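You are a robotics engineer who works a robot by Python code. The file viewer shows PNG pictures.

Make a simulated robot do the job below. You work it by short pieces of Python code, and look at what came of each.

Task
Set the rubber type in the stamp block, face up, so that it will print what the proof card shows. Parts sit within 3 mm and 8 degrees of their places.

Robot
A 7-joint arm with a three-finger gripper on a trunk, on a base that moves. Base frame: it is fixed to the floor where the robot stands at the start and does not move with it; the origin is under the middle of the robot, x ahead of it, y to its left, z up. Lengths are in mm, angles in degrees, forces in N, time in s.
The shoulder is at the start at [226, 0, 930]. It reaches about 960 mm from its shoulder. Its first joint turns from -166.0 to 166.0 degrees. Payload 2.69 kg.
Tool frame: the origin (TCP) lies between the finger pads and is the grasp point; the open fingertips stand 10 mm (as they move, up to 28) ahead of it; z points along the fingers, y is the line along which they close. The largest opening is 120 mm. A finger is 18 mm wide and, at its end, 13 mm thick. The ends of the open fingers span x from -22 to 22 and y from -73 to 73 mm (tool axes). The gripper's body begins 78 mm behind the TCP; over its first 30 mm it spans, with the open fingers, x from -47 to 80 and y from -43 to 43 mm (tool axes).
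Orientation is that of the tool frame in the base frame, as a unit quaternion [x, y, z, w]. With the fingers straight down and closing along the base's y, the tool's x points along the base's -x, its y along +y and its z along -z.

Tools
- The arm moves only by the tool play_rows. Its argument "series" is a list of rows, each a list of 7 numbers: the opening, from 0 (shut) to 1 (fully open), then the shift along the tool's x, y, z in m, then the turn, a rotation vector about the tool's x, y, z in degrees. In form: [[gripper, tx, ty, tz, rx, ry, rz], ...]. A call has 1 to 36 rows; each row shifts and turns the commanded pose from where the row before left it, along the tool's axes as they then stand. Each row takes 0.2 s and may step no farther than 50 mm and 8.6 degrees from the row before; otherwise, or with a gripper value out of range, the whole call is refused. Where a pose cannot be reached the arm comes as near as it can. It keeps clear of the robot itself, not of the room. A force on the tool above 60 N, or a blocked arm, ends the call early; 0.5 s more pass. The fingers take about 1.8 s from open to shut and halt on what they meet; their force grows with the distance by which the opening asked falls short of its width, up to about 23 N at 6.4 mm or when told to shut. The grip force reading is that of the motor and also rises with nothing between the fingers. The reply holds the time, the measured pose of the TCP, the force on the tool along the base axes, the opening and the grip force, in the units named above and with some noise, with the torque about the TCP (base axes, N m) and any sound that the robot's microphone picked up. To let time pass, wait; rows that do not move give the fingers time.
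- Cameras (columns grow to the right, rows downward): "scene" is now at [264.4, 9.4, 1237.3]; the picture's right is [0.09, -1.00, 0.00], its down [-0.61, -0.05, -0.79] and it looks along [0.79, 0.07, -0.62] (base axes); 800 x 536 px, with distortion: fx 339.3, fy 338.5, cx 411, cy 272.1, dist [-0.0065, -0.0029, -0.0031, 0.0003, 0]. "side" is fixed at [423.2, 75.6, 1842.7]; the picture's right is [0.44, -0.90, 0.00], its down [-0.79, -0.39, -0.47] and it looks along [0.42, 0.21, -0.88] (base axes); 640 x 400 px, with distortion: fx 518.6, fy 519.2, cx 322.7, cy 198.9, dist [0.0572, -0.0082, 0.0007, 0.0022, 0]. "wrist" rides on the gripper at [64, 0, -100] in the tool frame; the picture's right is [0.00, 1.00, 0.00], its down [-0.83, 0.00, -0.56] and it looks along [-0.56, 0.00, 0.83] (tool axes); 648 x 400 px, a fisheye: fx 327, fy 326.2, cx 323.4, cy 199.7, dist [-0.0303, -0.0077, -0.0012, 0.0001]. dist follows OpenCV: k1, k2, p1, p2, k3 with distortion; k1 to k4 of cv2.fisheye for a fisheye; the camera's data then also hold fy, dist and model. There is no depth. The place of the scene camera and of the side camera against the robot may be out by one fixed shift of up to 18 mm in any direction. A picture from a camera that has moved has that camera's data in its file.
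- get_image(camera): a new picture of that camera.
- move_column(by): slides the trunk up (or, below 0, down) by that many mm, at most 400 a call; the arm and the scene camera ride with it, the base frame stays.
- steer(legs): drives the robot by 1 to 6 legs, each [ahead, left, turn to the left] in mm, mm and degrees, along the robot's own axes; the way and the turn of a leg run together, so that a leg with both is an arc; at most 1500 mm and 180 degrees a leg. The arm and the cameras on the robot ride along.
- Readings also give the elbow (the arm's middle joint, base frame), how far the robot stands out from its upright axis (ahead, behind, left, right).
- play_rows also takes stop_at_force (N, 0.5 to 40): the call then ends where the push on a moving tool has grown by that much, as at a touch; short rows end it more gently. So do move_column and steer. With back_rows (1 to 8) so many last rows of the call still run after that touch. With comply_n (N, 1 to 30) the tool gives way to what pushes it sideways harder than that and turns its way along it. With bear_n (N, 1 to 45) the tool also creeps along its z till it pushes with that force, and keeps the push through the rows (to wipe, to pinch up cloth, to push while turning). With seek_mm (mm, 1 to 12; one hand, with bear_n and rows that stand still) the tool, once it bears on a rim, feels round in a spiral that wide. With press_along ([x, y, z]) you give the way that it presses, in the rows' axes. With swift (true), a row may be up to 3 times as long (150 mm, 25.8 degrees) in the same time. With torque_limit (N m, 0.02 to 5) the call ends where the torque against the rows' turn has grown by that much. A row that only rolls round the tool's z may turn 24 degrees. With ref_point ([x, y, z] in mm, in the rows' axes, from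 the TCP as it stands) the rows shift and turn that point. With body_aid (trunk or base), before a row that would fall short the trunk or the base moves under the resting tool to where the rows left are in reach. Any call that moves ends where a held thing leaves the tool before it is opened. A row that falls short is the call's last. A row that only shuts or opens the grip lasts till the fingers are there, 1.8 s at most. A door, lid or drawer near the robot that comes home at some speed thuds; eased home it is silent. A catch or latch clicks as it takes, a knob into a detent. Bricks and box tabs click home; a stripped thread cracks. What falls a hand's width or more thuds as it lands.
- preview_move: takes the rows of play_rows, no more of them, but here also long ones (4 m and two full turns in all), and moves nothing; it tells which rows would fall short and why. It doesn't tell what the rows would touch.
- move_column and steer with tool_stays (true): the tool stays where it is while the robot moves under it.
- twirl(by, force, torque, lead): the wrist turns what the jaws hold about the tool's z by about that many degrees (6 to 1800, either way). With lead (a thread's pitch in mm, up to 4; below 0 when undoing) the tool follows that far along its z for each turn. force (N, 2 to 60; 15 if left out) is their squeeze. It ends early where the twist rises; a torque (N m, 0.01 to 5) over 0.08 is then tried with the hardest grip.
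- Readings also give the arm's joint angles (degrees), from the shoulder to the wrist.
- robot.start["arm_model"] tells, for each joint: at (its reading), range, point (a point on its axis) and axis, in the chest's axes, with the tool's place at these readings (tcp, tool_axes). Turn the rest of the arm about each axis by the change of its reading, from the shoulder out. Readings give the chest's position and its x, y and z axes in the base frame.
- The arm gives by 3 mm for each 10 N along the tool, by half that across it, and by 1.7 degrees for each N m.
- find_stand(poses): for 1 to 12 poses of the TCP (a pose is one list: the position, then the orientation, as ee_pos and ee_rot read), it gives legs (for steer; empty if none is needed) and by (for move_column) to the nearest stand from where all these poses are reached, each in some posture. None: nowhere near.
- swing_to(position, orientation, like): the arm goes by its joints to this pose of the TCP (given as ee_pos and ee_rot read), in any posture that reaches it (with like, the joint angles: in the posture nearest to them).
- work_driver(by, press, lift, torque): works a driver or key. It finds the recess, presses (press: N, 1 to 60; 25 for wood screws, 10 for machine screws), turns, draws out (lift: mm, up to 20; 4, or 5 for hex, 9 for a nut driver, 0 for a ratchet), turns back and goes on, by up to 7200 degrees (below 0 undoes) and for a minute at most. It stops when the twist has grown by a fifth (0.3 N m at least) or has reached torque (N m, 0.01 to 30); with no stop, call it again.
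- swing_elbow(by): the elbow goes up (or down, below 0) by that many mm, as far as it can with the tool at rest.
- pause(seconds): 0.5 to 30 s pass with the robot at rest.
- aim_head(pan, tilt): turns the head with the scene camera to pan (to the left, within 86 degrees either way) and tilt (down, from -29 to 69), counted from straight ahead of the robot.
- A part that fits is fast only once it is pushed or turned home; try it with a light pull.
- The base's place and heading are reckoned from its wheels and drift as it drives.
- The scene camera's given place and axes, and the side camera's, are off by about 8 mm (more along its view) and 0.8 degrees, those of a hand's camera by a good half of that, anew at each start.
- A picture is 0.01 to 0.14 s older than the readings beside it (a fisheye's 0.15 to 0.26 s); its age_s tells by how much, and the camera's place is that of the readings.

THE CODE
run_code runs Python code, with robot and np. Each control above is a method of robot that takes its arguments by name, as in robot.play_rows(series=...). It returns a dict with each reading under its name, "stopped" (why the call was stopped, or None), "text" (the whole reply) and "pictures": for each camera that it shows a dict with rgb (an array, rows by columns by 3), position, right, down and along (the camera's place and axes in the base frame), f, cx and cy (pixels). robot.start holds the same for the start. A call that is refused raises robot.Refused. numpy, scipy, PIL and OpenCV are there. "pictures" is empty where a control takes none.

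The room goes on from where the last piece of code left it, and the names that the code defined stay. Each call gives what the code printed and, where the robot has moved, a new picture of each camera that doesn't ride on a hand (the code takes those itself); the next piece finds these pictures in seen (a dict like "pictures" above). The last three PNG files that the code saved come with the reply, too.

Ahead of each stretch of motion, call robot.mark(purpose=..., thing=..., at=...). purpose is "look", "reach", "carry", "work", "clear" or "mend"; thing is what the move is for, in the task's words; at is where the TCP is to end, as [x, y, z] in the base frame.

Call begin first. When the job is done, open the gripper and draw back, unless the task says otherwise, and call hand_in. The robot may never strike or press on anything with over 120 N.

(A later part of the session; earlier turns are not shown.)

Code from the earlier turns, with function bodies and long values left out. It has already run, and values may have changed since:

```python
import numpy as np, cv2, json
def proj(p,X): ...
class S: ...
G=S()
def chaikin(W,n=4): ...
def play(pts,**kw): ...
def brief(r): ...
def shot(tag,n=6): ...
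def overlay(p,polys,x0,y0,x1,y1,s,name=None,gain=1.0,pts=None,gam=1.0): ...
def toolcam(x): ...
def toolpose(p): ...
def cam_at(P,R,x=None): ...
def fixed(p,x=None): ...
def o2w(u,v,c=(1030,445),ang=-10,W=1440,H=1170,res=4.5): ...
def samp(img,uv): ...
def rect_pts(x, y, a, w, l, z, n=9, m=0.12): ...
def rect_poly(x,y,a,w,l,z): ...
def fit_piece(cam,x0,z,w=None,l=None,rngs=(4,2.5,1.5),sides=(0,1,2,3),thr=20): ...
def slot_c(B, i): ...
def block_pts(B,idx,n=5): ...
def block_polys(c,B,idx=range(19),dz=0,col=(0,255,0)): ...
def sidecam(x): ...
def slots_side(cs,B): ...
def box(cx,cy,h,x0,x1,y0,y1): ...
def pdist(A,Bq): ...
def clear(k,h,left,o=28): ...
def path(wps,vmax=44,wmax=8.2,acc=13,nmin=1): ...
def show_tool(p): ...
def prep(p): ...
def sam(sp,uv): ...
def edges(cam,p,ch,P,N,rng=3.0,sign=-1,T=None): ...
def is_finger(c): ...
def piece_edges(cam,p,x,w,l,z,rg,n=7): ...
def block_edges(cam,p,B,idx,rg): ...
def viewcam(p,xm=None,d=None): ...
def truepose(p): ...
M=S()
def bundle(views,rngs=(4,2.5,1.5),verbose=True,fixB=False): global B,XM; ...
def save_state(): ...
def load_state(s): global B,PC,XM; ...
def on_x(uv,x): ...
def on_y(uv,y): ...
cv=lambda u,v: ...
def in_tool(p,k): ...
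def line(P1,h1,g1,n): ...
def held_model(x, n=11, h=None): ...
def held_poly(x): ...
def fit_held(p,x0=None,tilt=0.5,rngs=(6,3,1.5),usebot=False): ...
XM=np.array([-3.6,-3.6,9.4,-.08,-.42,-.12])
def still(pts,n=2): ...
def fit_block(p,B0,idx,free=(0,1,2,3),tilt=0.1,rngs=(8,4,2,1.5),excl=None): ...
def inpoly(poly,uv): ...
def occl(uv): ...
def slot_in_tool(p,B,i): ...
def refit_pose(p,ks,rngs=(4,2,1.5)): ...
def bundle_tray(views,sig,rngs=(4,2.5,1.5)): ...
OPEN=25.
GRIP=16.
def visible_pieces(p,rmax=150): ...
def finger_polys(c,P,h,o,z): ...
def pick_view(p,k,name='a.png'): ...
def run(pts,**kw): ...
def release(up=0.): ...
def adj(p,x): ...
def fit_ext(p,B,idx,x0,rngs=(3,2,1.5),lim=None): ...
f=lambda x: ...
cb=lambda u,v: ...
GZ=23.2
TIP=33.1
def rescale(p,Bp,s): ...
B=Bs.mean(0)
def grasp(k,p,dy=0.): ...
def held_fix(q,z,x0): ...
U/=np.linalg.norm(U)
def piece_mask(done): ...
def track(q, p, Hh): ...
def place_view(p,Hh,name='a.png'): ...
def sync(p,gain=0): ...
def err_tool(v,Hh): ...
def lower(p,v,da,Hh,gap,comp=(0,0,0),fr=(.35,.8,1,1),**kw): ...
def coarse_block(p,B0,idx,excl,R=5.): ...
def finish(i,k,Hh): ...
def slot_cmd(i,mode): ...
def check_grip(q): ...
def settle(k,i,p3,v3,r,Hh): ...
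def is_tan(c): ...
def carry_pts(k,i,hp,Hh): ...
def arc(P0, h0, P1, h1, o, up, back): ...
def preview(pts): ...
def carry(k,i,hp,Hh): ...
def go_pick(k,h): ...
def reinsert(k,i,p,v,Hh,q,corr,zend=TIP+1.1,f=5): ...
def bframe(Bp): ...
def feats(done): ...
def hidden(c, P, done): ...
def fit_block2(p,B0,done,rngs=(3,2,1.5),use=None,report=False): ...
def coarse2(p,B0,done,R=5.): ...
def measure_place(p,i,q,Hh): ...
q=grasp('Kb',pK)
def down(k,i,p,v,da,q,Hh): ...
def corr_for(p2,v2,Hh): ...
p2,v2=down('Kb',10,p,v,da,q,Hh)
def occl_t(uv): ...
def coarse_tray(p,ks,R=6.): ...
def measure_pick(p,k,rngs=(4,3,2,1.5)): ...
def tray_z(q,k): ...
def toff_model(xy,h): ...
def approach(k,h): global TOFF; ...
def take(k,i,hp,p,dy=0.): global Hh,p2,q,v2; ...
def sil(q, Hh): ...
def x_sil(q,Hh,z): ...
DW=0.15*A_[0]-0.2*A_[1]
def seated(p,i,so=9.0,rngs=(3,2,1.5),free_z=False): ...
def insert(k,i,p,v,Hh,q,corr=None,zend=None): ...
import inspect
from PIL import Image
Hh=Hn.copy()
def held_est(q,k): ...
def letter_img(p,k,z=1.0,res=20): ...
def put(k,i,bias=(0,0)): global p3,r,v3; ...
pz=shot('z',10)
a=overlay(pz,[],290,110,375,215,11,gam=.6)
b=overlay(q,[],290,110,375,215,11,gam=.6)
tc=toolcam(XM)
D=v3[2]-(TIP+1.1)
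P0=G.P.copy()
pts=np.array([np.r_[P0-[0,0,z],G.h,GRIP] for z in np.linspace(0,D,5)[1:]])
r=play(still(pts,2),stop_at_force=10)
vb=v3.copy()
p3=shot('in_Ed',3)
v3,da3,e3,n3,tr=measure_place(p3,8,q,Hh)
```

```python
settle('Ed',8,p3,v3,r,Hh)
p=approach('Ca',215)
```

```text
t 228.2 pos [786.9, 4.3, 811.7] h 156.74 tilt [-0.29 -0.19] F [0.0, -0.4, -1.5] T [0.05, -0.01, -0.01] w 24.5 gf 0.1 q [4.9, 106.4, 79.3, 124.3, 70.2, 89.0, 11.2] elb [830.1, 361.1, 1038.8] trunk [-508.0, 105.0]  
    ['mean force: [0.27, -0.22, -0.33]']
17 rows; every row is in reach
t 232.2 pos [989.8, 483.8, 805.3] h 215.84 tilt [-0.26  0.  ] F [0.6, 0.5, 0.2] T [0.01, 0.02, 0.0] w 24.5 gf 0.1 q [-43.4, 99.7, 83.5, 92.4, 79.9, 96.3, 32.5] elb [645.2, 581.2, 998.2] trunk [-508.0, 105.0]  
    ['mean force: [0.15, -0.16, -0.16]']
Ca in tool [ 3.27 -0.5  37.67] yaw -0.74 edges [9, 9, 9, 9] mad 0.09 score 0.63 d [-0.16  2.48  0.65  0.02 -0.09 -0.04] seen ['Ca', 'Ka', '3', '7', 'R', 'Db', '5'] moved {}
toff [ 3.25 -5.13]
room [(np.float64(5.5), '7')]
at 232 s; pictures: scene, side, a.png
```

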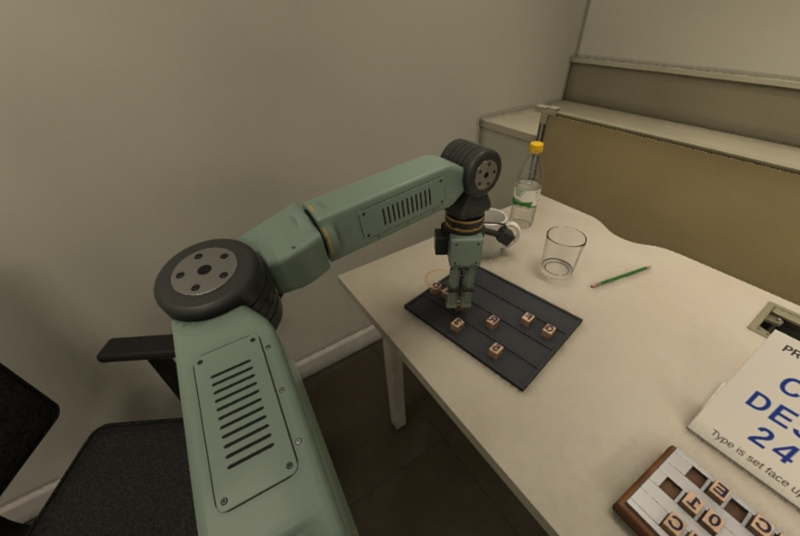

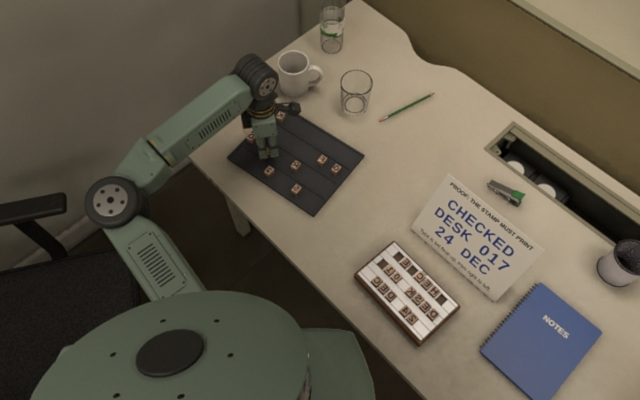

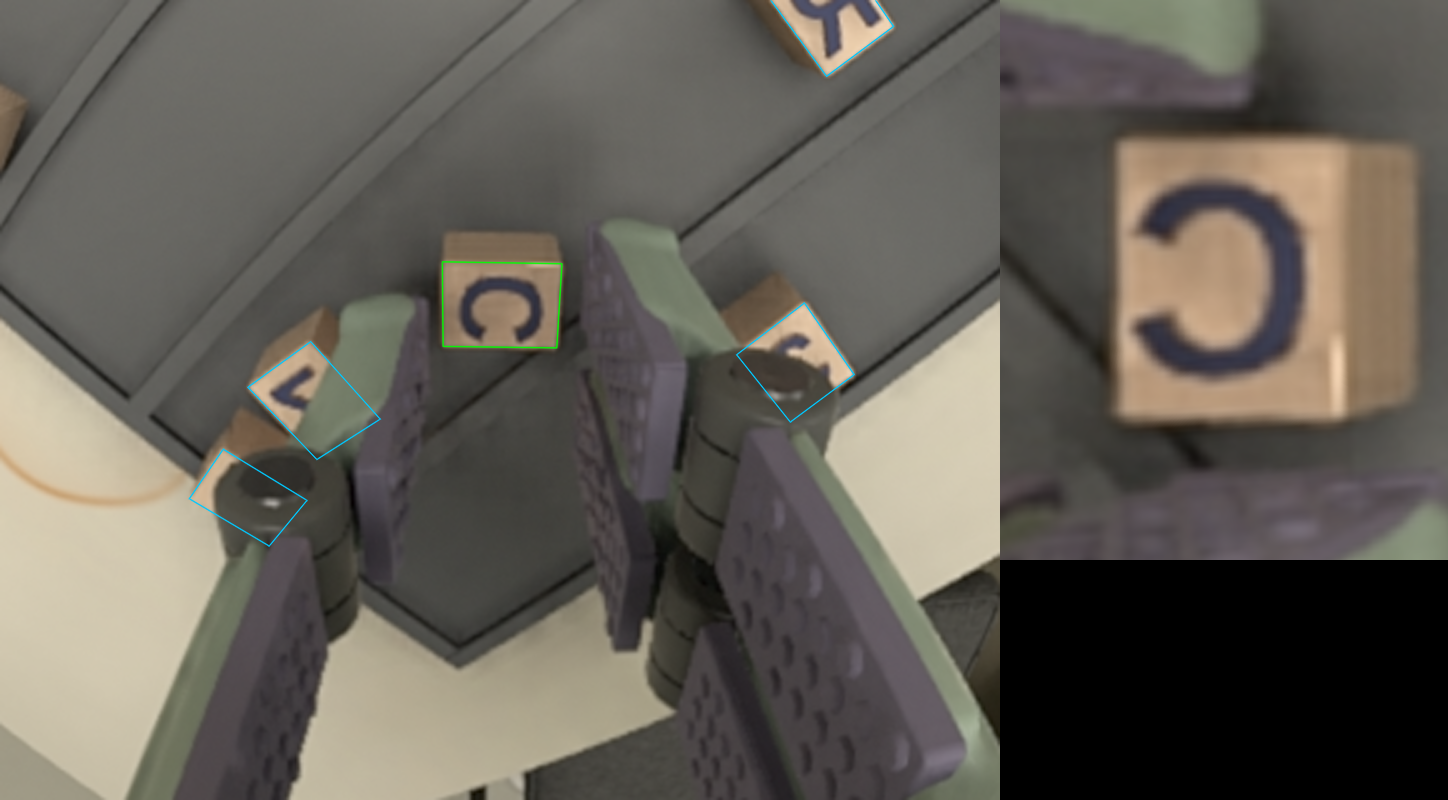

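```python
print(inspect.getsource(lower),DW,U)
def down(k,i,p,v,da,q,Hh):
    big=np.linalg.norm(err_tool(v,Hh))>3.5
    Pt,Rt=truepose(p);ex=Rt@np.array([0.25,-.5,0]) if G.h<250 else np.zeros(3);ex[2]=0
    lower(p,v,da,Hh,3,comp=-0.6*DW+ex,fr=(.25,.65,.92,1,1) if big else (.35,.8,1,1))
    p2=shot('low_'+k,4);v2,da2,e,n,tr=measure_place(p2,i,q,Hh);print('err',err_tool(v2,Hh).round(2),'realised',(v-v2).round(2))
    assert abs(tr[0][0])<.8 and abs(tr[0][1])<.8 and tr[1]>.85,'slip'
    return p2,v2
src=inspect.getsource(lower)
assert '+comp' in src.replace(' ',''),'check sign'
take('Ca',0,156,p)
```

```text
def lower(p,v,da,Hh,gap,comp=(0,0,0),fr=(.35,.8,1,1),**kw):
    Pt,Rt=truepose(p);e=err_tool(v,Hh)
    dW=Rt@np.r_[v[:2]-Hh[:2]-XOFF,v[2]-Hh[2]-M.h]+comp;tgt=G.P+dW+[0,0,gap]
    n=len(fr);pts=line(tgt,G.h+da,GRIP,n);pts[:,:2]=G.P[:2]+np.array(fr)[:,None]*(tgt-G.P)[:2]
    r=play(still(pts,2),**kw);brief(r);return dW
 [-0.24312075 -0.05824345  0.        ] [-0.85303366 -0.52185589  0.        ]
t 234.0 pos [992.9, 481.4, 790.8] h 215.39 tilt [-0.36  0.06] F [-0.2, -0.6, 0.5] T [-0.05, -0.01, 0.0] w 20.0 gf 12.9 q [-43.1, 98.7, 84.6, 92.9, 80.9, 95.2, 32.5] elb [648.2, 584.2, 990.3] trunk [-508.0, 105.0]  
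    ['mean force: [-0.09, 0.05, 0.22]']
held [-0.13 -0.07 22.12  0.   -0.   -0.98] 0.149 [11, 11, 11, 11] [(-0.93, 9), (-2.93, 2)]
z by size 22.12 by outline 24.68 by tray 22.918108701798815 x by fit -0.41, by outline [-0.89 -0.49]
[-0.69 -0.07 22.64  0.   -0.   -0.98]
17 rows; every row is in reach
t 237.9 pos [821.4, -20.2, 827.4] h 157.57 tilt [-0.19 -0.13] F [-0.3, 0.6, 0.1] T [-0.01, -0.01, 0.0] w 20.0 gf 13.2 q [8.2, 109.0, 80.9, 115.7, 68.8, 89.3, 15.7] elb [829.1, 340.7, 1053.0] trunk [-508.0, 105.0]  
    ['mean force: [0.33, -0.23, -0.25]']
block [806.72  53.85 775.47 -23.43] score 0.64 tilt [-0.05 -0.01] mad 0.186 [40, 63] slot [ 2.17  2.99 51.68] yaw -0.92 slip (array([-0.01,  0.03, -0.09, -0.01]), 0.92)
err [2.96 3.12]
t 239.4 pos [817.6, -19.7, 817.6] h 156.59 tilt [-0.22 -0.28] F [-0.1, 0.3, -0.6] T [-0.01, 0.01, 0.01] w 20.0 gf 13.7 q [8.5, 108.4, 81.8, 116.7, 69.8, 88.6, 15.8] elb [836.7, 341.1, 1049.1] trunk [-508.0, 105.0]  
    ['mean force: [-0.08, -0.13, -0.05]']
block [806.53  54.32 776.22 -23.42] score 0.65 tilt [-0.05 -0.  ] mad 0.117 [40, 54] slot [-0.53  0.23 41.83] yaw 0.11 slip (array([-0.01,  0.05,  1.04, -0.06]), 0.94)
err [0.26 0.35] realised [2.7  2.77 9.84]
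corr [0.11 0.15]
at 239 s; pictures: scene, side, b.png
```

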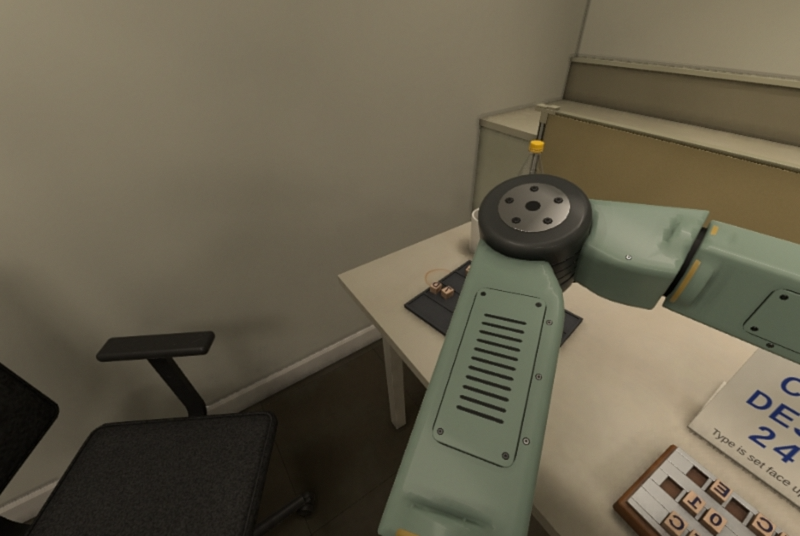

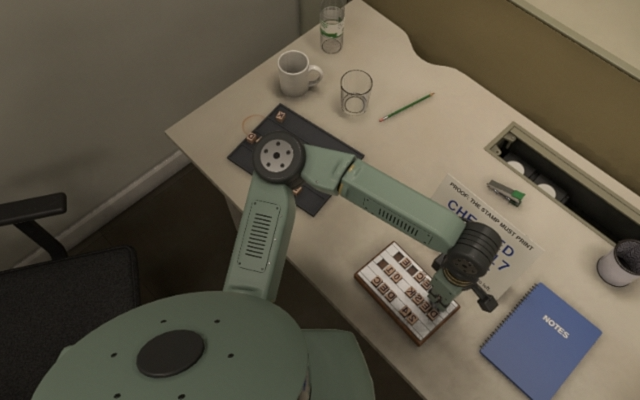

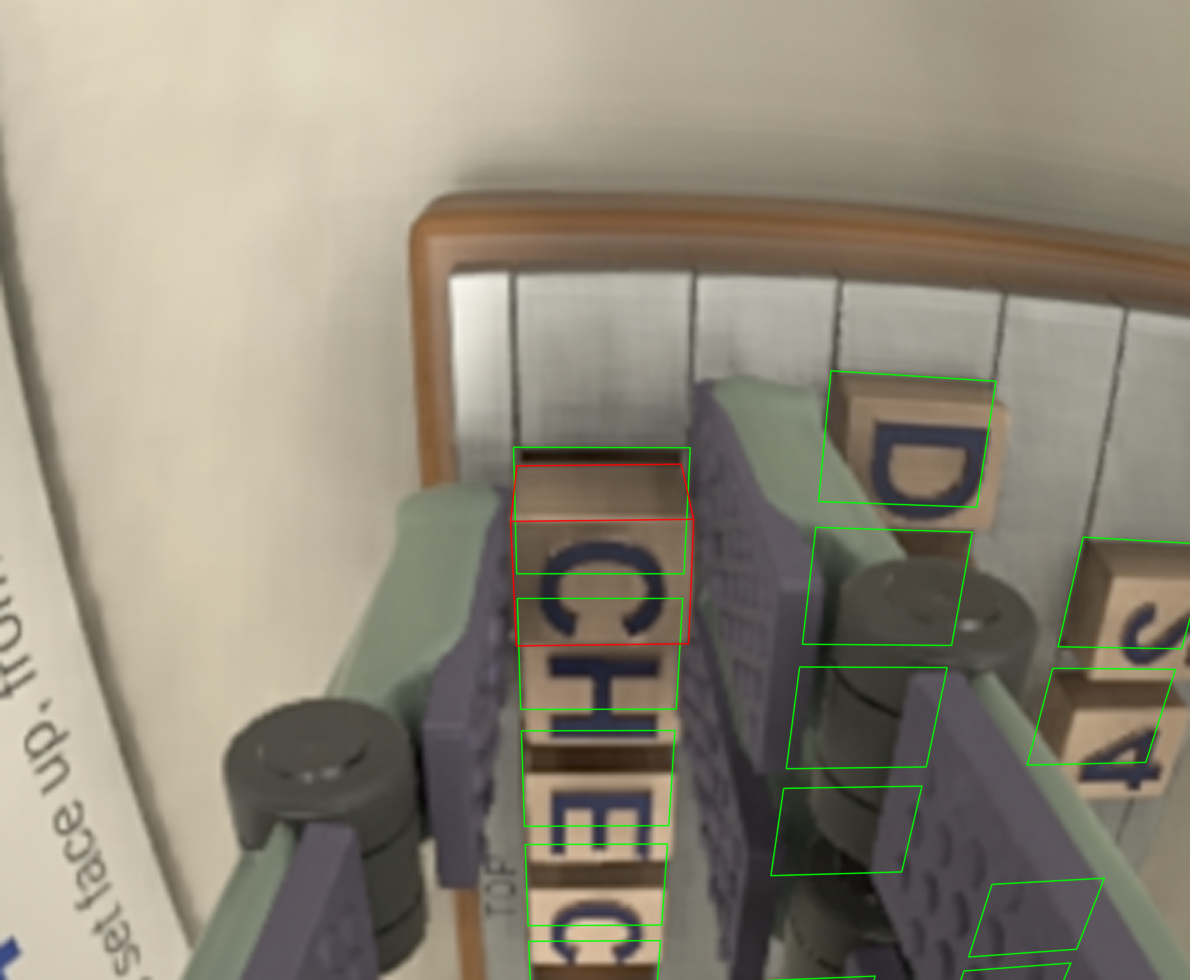

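```python
put('Ca',0,(.1,.05))
p=approach('Db',178)
```

```text
t 241.0 pos [817.1, -21.1, 811.0] h 156.59 tilt [-0.22 -0.28] F [1.0, -0.4, -0.8] T [0.0, 0.03, 0.0] w 20.0 gf 13.3 q [8.6, 108.0, 82.6, 117.1, 70.6, 87.9, 15.4] elb [835.5, 339.1, 1044.1] trunk [-508.0, 105.0]  
    ['mean force: [0.63, -0.08, -0.03]']
block [806.7   53.53 775.92 -23.35] score 0.61 tilt [-0.02  0.01] mad 0.161 [35, 53] slot [-0.89 -0.17 34.03] yaw 0.16 slip (array([-0.04,  0.08,  0.02, -0.  ]), 0.96)
err [-0.1  -0.05] realised [0.36 0.4  7.8 ] cmd [0.21 0.2  7.63] depth in slot 4.6
t 241.6 pos [817.0, -21.2, 811.1] h 156.59 tilt [-0.22 -0.28] F [0.3, -0.2, 0.0] T [-0.01, 0.02, -0.02] w 24.4 gf 0.0 q [8.6, 108.0, 82.6, 117.1, 70.5, 87.9, 15.4] elb [835.5, 339.1, 1044.1] trunk [-508.0, 105.0]  
    ['mean force: [0.1, -0.12, 0.21]']
19 rows; every row is in reach
t 245.9 pos [1005.7, 548.1, 805.9] h 177.89 tilt [-0.25 -0.24] F [-0.4, 1.0, 0.7] T [0.0, 0.03, 0.03] w 24.4 gf 0.1 q [-42.6, 99.5, 84.6, 81.2, 81.1, 97.0, 81.0] elb [650.0, 581.8, 993.2] trunk [-508.0, 105.0]  
    ['mean force: [-0.57, 0.07, -0.26]']
Db in tool [ 0.98 -2.92 37.97] yaw -0.38 edges [5, 9, 9, 3] mad 0.18 score 0.64 d [-0.11  2.48  0.59  0.02 -0.07 -0.03] seen ['Db', 'Ka', '7'] moved {}
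toff [ 4.76 -5.33]
room [(np.float64(2.6), '7')]
at 246 s; pictures: scene, side, b.png, a.png
```

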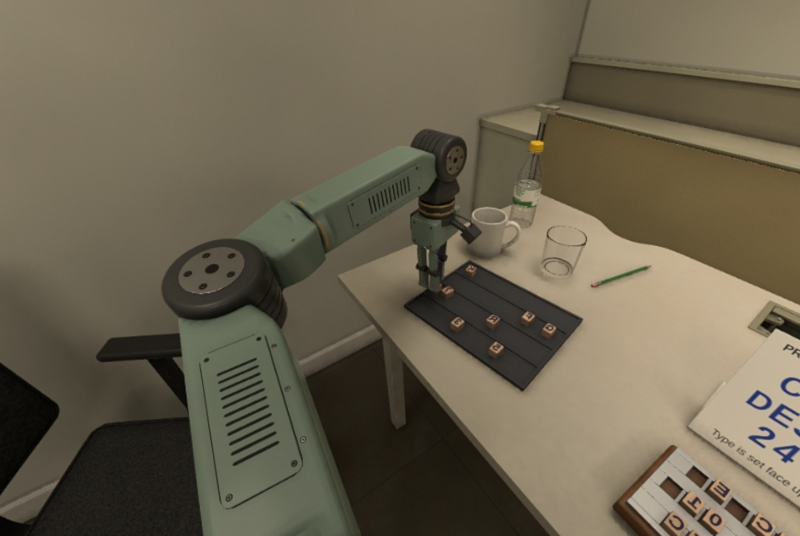

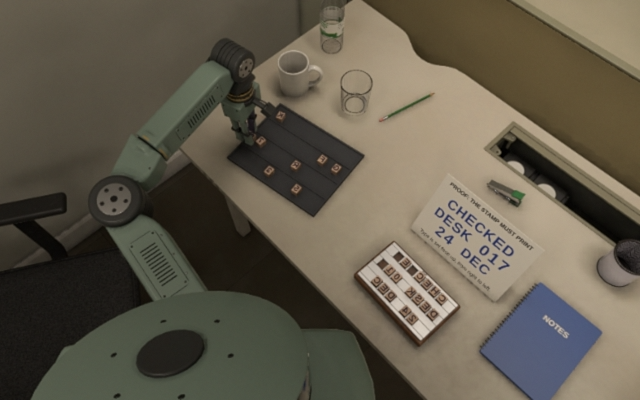

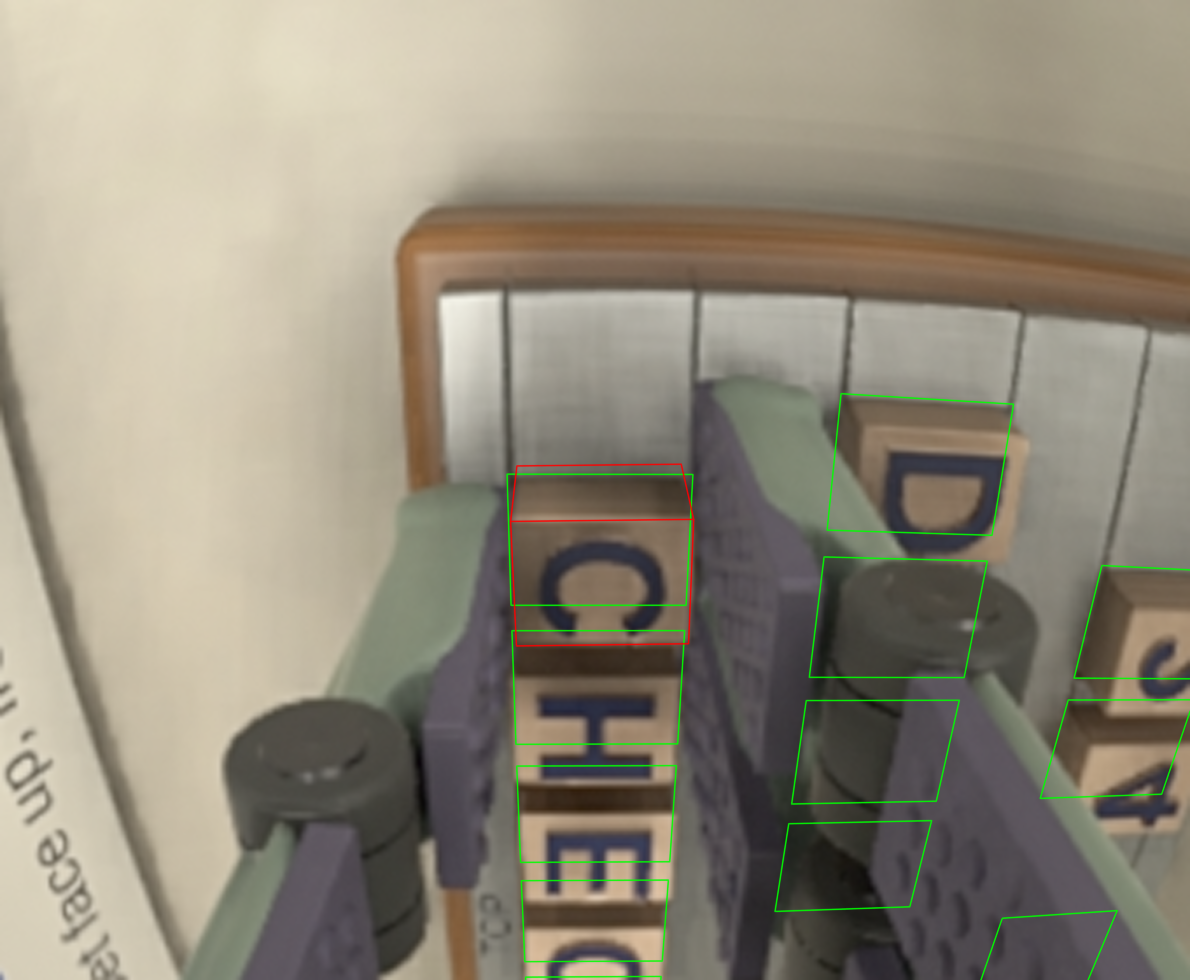

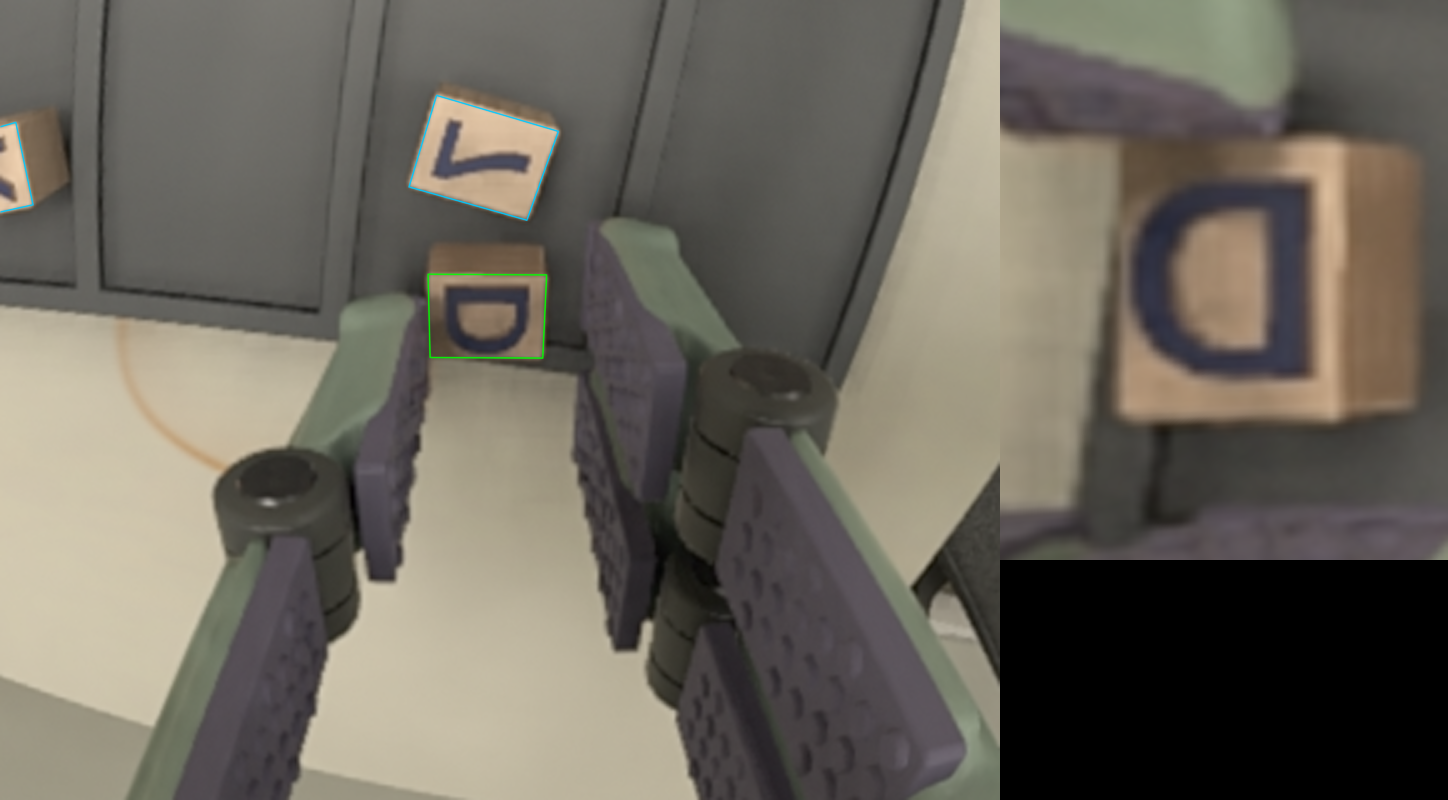

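```python
def grasp(k,p,dy=0.):
    v,da=in_tool(p,k);Pt,Rt=truepose(p);tgt=G.P+Rt@(v-[0,dy,GZ]);h=G.h+da
    n=4;pts=line(tgt,h,OPEN,n);fr=np.array([.45,.9,1,1])
    if abs(v[1])>1.8:
        fr=np.array([.75,1,1,1]);pts[:,2]=G.P[2]+np.array([.14,.4,.75,1])*(tgt-G.P)[2]
    pts[:,:2]=G.P[:2]+fr[:,None]*(tgt-G.P)[:2];pts[:,3]=G.h+fr*da
    pts=np.r_[pts,[np.r_[tgt,h,OPEN]],[np.r_[tgt,h,GRIP]]]
    robot.mark(purpose="reach",thing="rubber type "+k[0],at=[float(a) for a in tgt])
    r=play(pts,stop_at_force=6);brief(r)
    q=shot('grip_'+k,4);Hh,e,n,o=fit_held(q,[0,0,GZ,0,0,0],tilt=.01,rngs=(4,2,1.5));print('held',Hh.round(2),e,n,o);q['H']=Hh
    return q
take('Db',6,156,p)
```

```text
t 247.8 pos [1010.1, 545.1, 790.6] h 177.41 tilt [-0.41 -0.23] F [-0.4, 0.3, 0.0] T [-0.01, -0.03, 0.02] w 20.1 gf 13.1 q [-42.3, 98.4, 85.6, 81.4, 82.1, 95.8, 81.2] elb [654.5, 582.6, 986.6] trunk [-508.0, 105.0]  
    ['mean force: [0.19, -0.25, 0.13]']
held [-0.43  0.09 22.84 -0.   -0.   -0.17] 0.196 [11, 3, 10, 11] [(-1.07, 12), (1.39, 2)]
z by size 22.84 by outline 23.78 by tray 21.793909695189996 x by fit -0.07, by outline [-0.74 -0.42]
[-0.58 -0.01 22.16 -0.   -0.   -0.17]
16 rows; every row is in reach
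t 251.5 pos [869.0, 97.3, 827.1] h 157.25 tilt [-0.29 -0.19] F [1.2, -0.6, 0.0] T [0.01, -0.02, -0.02] w 20.1 gf 13.4 q [-11.1, 106.5, 78.5, 120.0, 69.8, 91.2, 30.5] elb [793.3, 449.9, 1042.6] trunk [-508.0, 105.0]  
    ['mean force: [0.21, -0.23, -0.52]']
block [805.94  50.43 776.37 -23.42] score 0.75 tilt [-0.04  0.02] mad 0.124 [31, 90] slot [ 2.32  0.69 51.42] yaw -0.69 slip (array([-0.02,  0.06, -0.09,  0.01]), 0.96)
err [3.   0.75]
t 252.8 pos [868.8, 93.8, 816.2] h 156.74 tilt [-0.29 -0.19] F [-0.8, 1.2, 3.3] T [-0.03, 0.05, 0.02] w 20.1 gf 13.8 q [-10.5, 105.9, 79.6, 120.4, 70.7, 90.5, 30.4] elb [790.1, 445.6, 1036.2] trunk [-508.0, 105.0]  
    ['mean force: [-0.42, 0.69, 2.6]']
block [806.61  52.16 776.65 -23.31] score 0.72 tilt [0.2  0.01] mad 0.123 [32, 88] slot [-1.07  1.14 41.25] yaw 0.01 slip (array([-0.  ,  0.05,  0.04, -0.03]), 0.97)
err [-0.39  1.2 ] realised [ 3.39 -0.45 10.18]
corr [-0.54  1.  ]
at 253 s; pictures: scene, side, b.png
```

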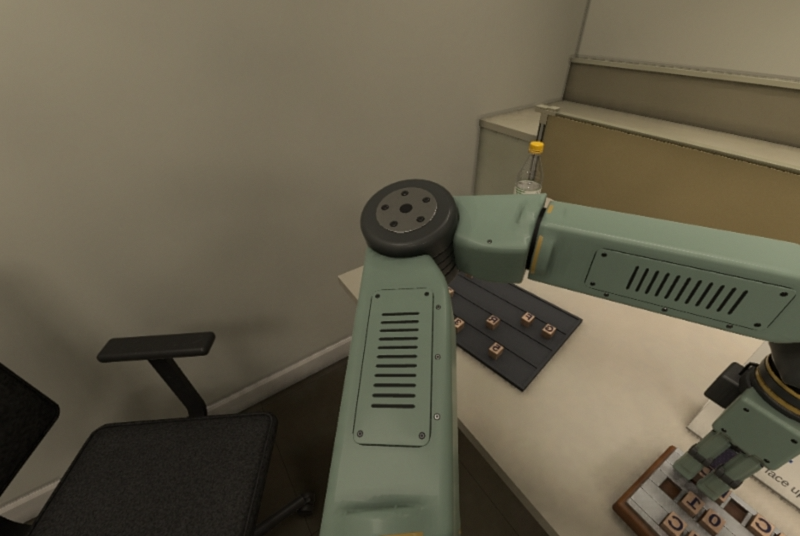

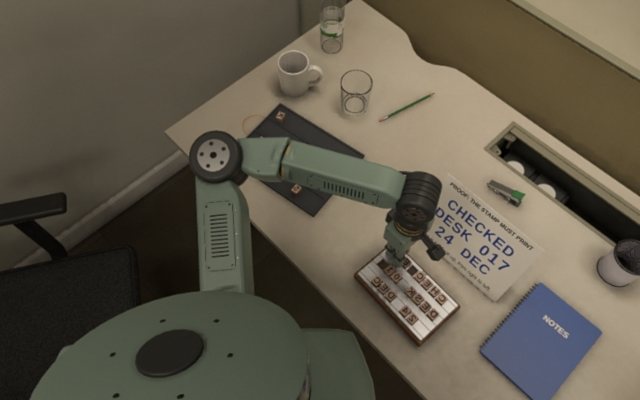

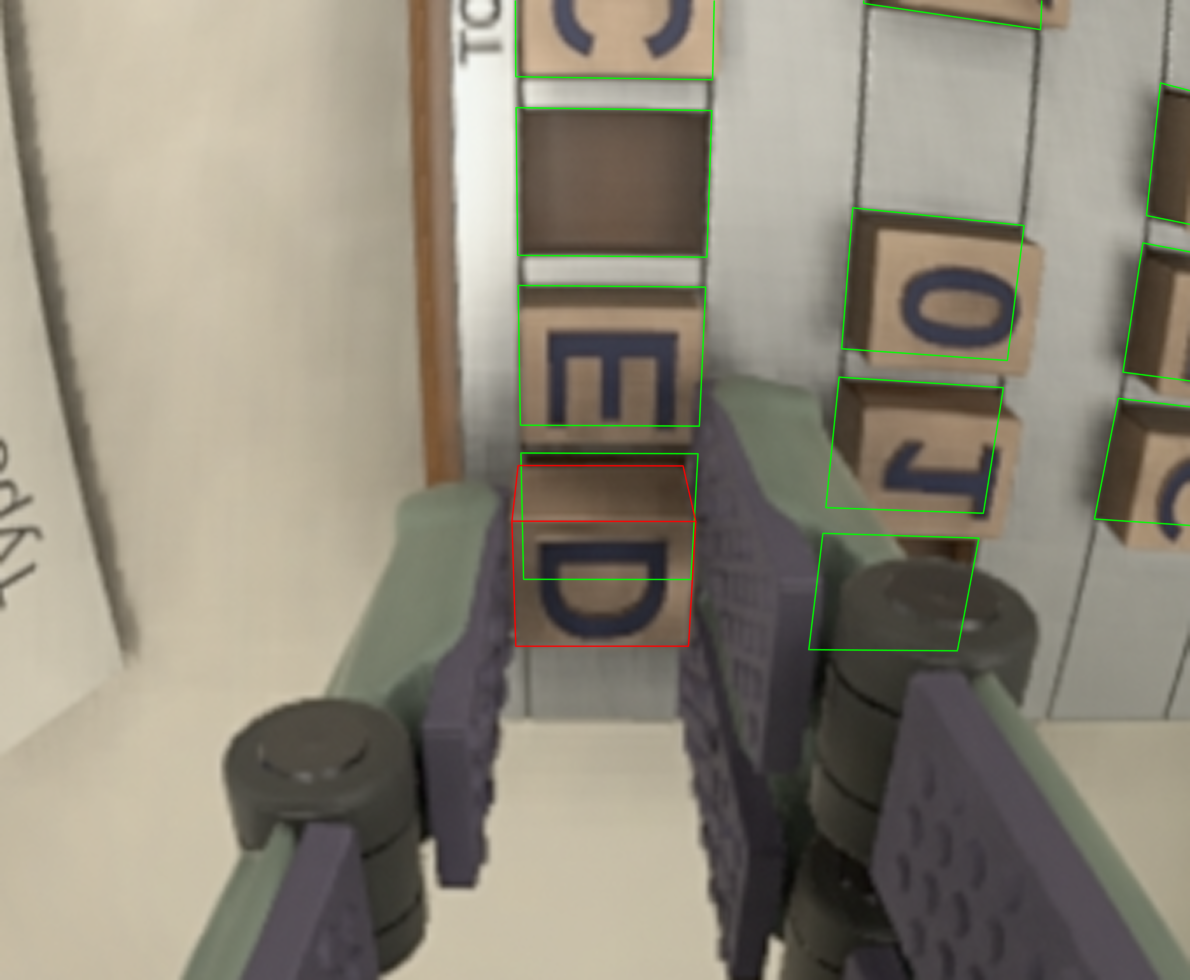

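```python
def trim(k,i,corr,gap1=1.4,rise=.3):
    global p2,v2
    Pt,Rt=truepose(p2);dW=Rt@np.r_[corr,0];dW[2]=0;gap=v2[2]-Hh[2]-M.h;P0=G.P.copy()
    pts=np.array([np.r_[P0+dW*f-[0,0,z],G.h,GRIP] for z,f in ((-rise,.85),(.3*(gap-gap1),1),(gap-gap1,1))])
    robot.mark(purpose="carry",thing="rubber type "+k[0],at=[float(a) for a in pts[-1][:3]-[0,0,6]])
    r=play(still(pts,2),stop_at_force=7);brief(r)
    vb=v2.copy();p2=shot('low_'+k,4);v2,da2,e,n,tr=measure_place(p2,i,q,Hh);print('err',err_tool(v2,Hh).round(2),'realised',(vb-v2).round(2),'gap %.1f'%(v2[2]-Hh[2]-M.h))
    place_view(p2,Hh,'b.png');return r
r=trim('Db',6,(-.4,1.2),gap1=2.0)
```

```text
t 254.0 pos [867.5, 94.2, 814.8] h 156.74 tilt [-0.29 -0.19] F [-0.3, -0.4, 1.5] T [0.0, 0.03, 0.0] w 20.1 gf 13.4 q [-10.7, 105.9, 79.7, 120.7, 70.9, 90.3, 30.3] elb [793.8, 451.6, 1037.8] trunk [-508.0, 105.0]  
    ['mean force: [-0.46, 0.53, 1.13]']
block [805.85  50.58 776.38 -23.34] score 0.73 tilt [-0.  0.] mad 0.121 [29, 86] slot [-0.55  0.13 39.81] yaw -0.11 slip (array([-0.02,  0.04,  1.02, -0.05]), 0.98)
err [0.14 0.19] realised [-0.53  1.02  1.44] gap 1.6
at 254 s; pictures: scene, side, b.png
```

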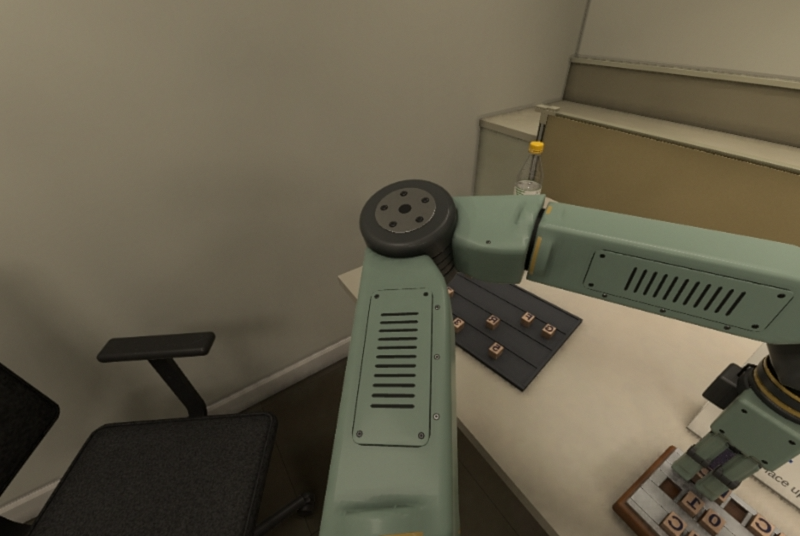

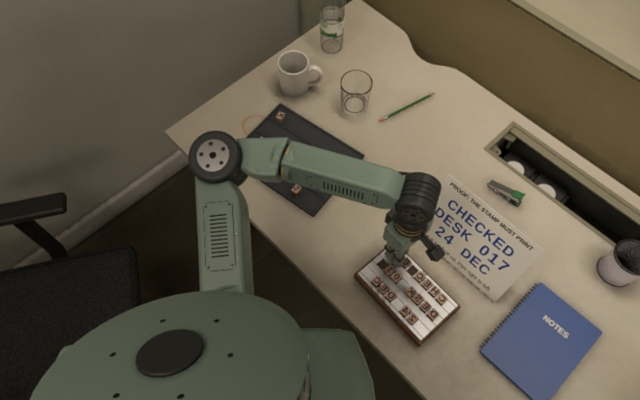

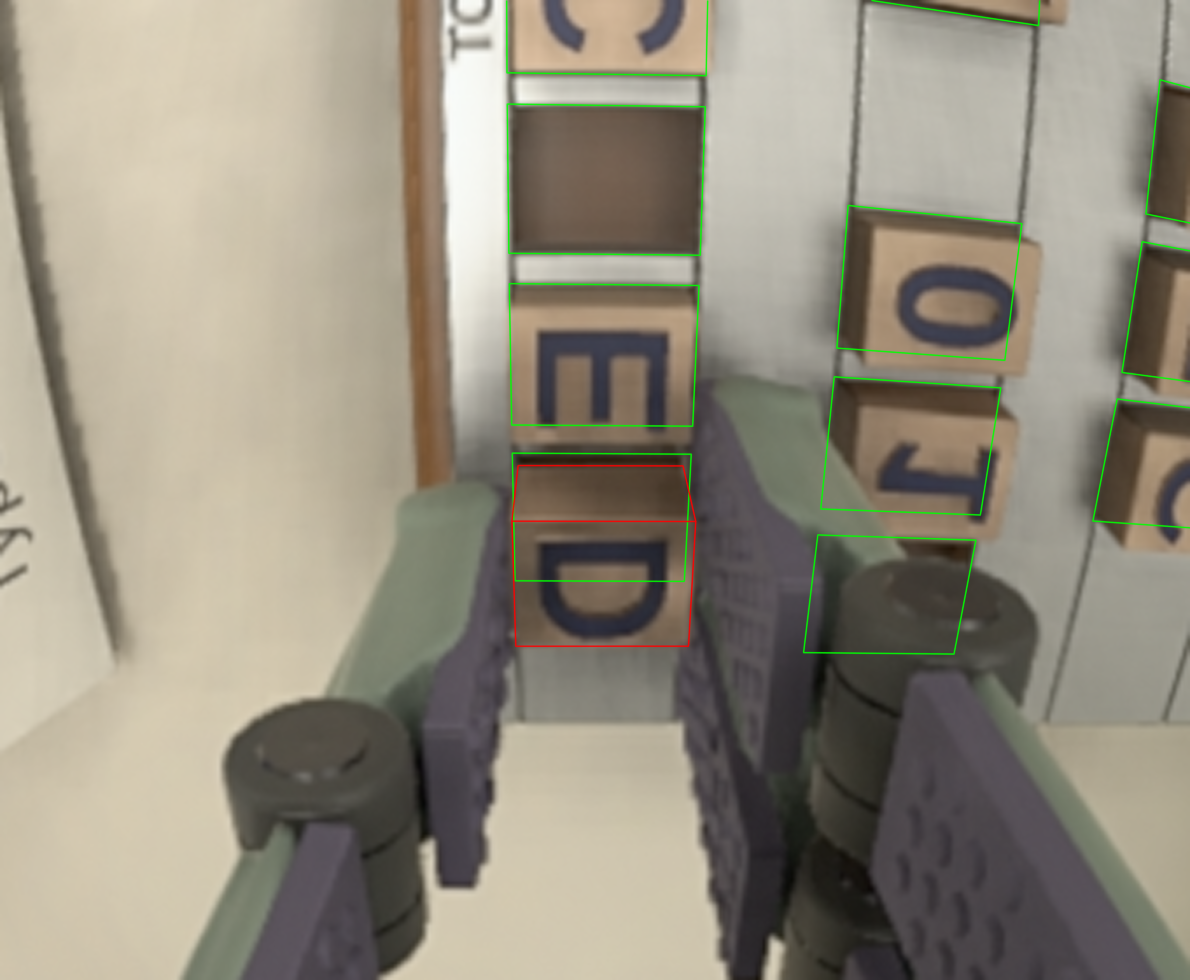

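```python
put('Db',6,(.08,.25))
p=approach('7',161)
```

```text
t 255.6 pos [867.7, 94.4, 810.1] h 156.74 tilt [-0.19 -0.13] F [0.7, 1.0, 0.9] T [0.02, 0.0, -0.04] w 20.1 gf 12.9 q [-10.6, 105.5, 80.4, 121.1, 71.6, 89.8, 30.0] elb [789.6, 448.5, 1031.2] trunk [-508.0, 105.0]  
    ['mean force: [0.13, 0.38, 0.08]']
block [805.46  51.59 776.33 -23.34] score 0.71 tilt [-0.01  0.01] mad 0.104 [28, 84] slot [-0.92 -0.33 33.21] yaw -0.15 slip (array([-0.01,  0.05,  0.05, -0.01]), 0.98)
err [-0.23 -0.27] realised [0.37 0.46 6.6 ] cmd [0.07 0.24 5.61] depth in slot 4.9
t 256.2 pos [867.6, 94.3, 810.1] h 156.74 tilt [-0.19 -0.13] F [-0.4, -0.3, -0.1] T [0.02, 0.0, 0.0] w 24.7 gf 0.1 q [-10.6, 105.6, 80.4, 121.1, 71.6, 89.8, 30.0] elb [789.6, 448.5, 1031.2] trunk [-508.0, 105.0]  
    ['mean force: [-0.21, 0.21, -0.47]']
16 rows; every row is in reach
t 260.1 pos [1005.9, 518.3, 804.9] h 161.61 tilt [-0.41 -0.02] F [-1.1, -0.6, -0.7] T [-0.01, 0.0, 0.0] w 24.7 gf 0.1 q [-41.9, 100.3, 85.2, 84.7, 80.1, 96.1, 93.1] elb [651.8, 577.3, 999.0] trunk [-508.0, 105.0]  
    ['mean force: [0.09, 0.09, -0.14]']
7 in tool [ 1.42 -3.06 36.67] yaw 0.33 edges [5, 9, 9, 7] mad 0.23 score 0.57 d [-0.69  3.88 -0.54 -0.03  0.    0.  ] seen ['7', 'Ka'] moved {}
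toff [ 4.92 -5.95]
room []
at 260 s; pictures: scene, side, b.png, a.png
```

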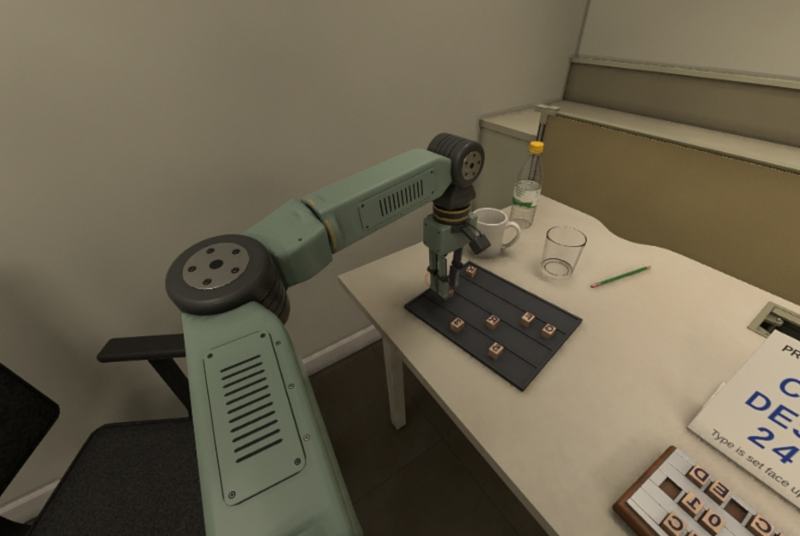

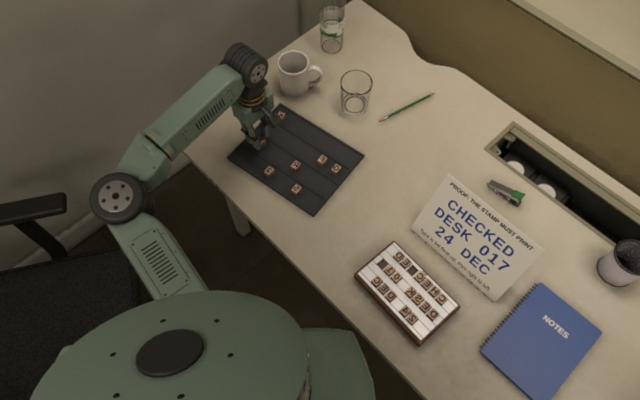

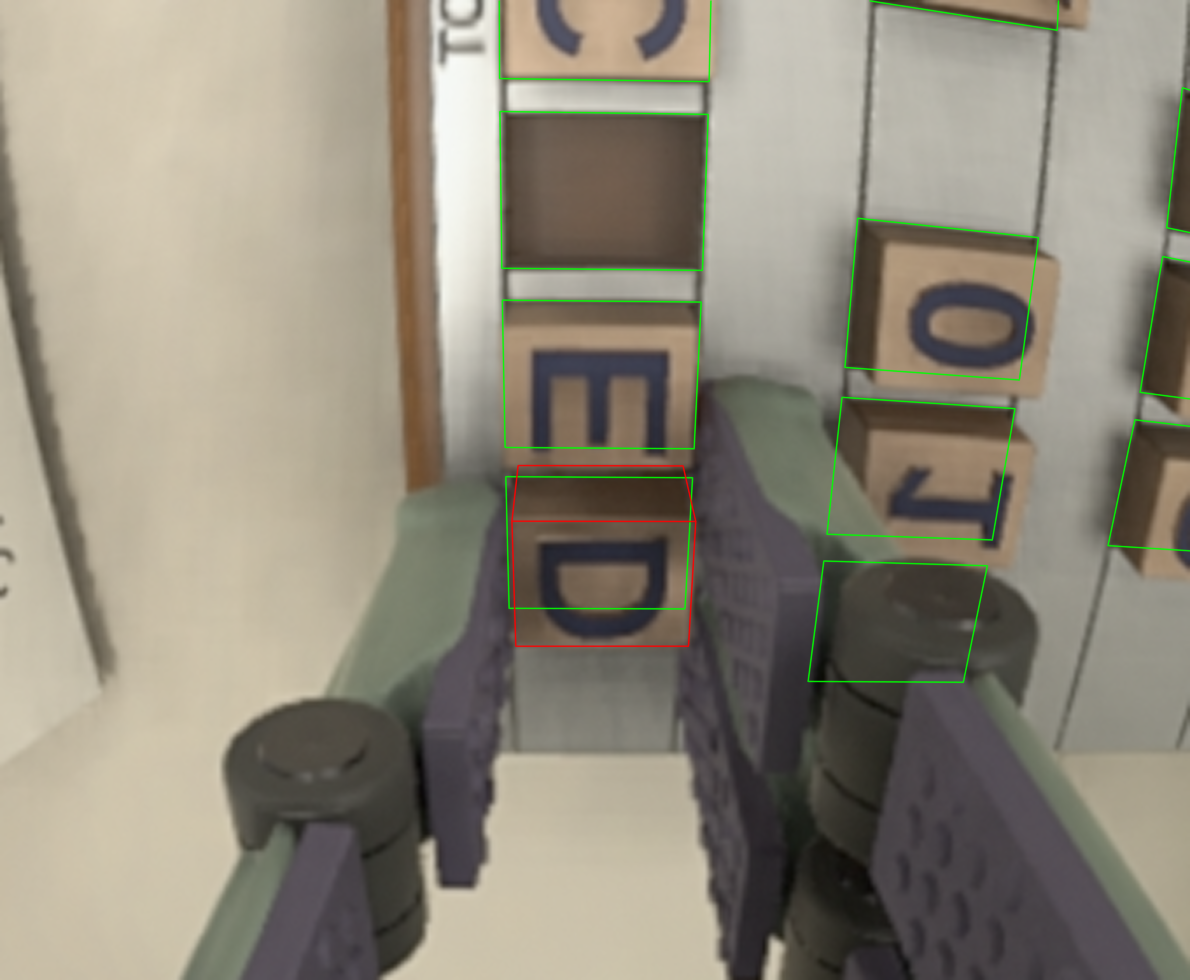

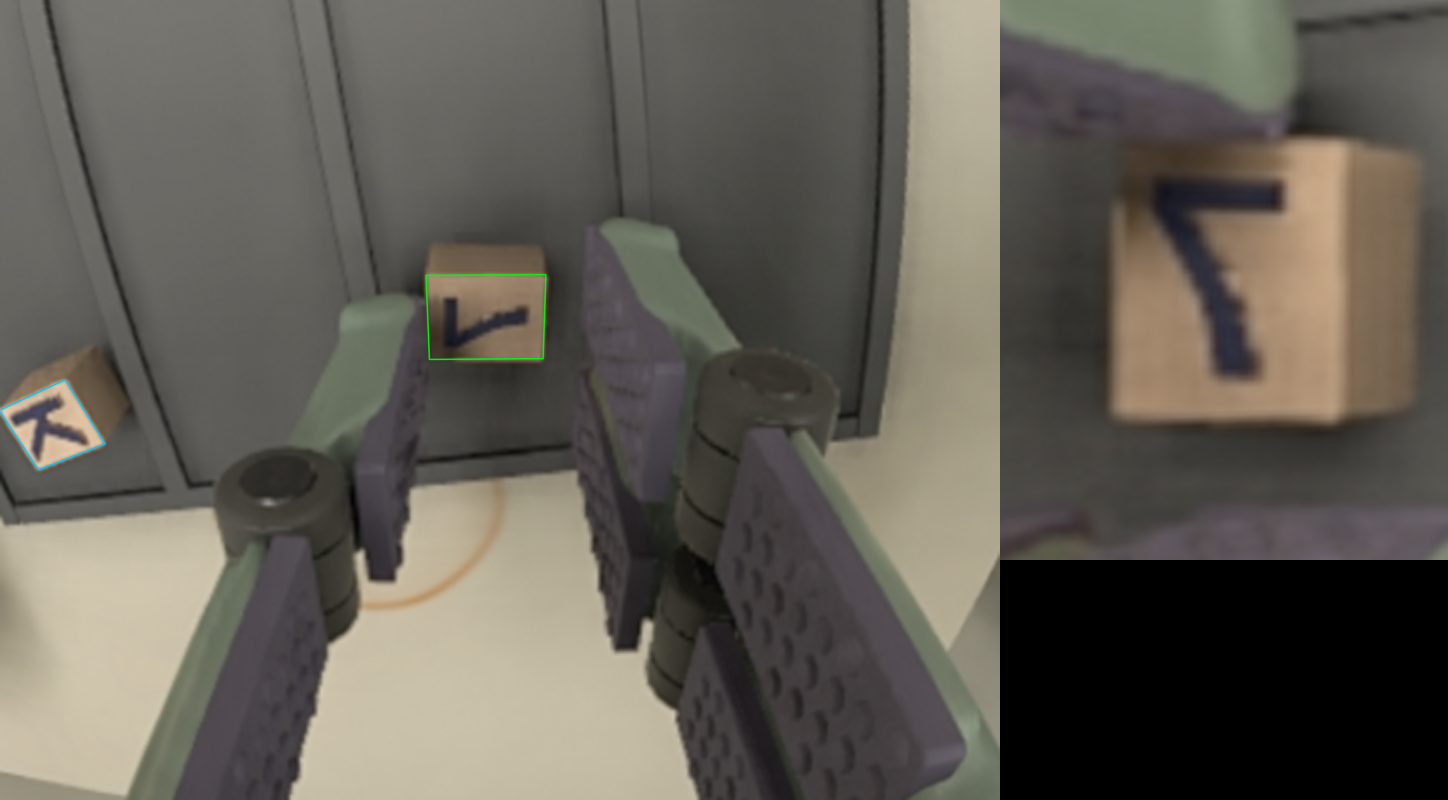

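```python
def down(k,i,p,v,da,q,Hh):
    er=err_tool(v,Hh);big=np.linalg.norm(er)>3.5
    Pt,Rt=truepose(p);ex=Rt@np.array([np.interp(er[0],[1.7,3],[.4,0]),np.interp(er[1],[.75,3],[.45,-.45]),0]) if G.h<250 else np.zeros(3);ex[2]=0
    lower(p,v,da,Hh,2.7,comp=-0.6*DW+ex,fr=(.25,.65,.92,1,1) if big else (.35,.8,1,1))
    p2=shot('low_'+k,4);v2,da2,e,n,tr=measure_place(p2,i,q,Hh);print('err',err_tool(v2,Hh).round(2),'realised',(v-v2).round(2))
    assert abs(tr[0][0])<.8 and abs(tr[0][1])<.8 and tr[1]>.85,'slip'
    return p2,v2
take('7',13,156,p)
```

```text
t 262.0 pos [1010.3, 516.9, 790.5] h 162.18 tilt [-0.57  0.01] F [0.2, -0.7, -0.8] T [-0.01, 0.01, 0.0] w 20.2 gf 13.8 q [-41.5, 99.3, 86.2, 85.0, 80.9, 95.0, 92.3] elb [657.6, 581.9, 992.0] trunk [-508.0, 105.0]  
    ['mean force: [0.1, -0.03, 0.3]']
held [-0.82 -0.07 22.46 -0.   -0.   -0.19] 0.106 [11, 10, 11, 7] [(-0.93, 12), (1.35, 1)]
z by size 22.46 by outline 25.00 by tray None x by fit -1.01, by outline [-1.52 -1.07]
[-1.3  -0.07 22.8  -0.   -0.   -0.19]
15 rows; every row is in reach
t 265.5 pos [838.1, 120.5, 827.7] h 157.67 tilt [-0.29 -0.19] F [-0.6, 0.8, 0.3] T [-0.04, 0.01, 0.0] w 20.2 gf 13.2 q [-16.4, 107.0, 75.6, 126.4, 67.5, 90.9, 28.6] elb [767.7, 477.3, 1043.4] trunk [-508.0, 105.0]  
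    ['mean force: [-0.34, -0.37, -0.46]']
block [805.38  49.92 776.31 -23.58] score 0.85 tilt [ 0.01 -0.02] mad 0.183 [24, 91] slot [ 0.71  1.25 52.25] yaw -1.08 slip (array([ 0.02,  0.02, -0.01, -0.01]), 0.93)
err [2.11 1.37]
t 266.8 pos [836.6, 118.6, 816.4] h 156.23 tilt [-0.29 -0.19] F [-0.5, 0.1, -0.7] T [-0.03, -0.01, -0.05] w 20.2 gf 13.4 q [-16.1, 106.3, 76.9, 127.4, 68.8, 90.0, 29.0] elb [771.1, 477.8, 1041.8] trunk [-508.0, 105.0]  
    ['mean force: [0.12, -0.5, 0.3]']
block [805.63  50.19 775.31 -23.48] score 0.83 tilt [-0.01 -0.06] mad 0.21 [19, 86] slot [-1.59 -0.13 41.3 ] yaw 0.25 slip (array([ 0.04, -0.  ,  0.03, -0.07]), 0.98)
err [-0.19 -0.  ] realised [ 2.3   1.37 10.95]
corr [-0.34 -0.2 ]
at 267 s; pictures: scene, side, b.png
```

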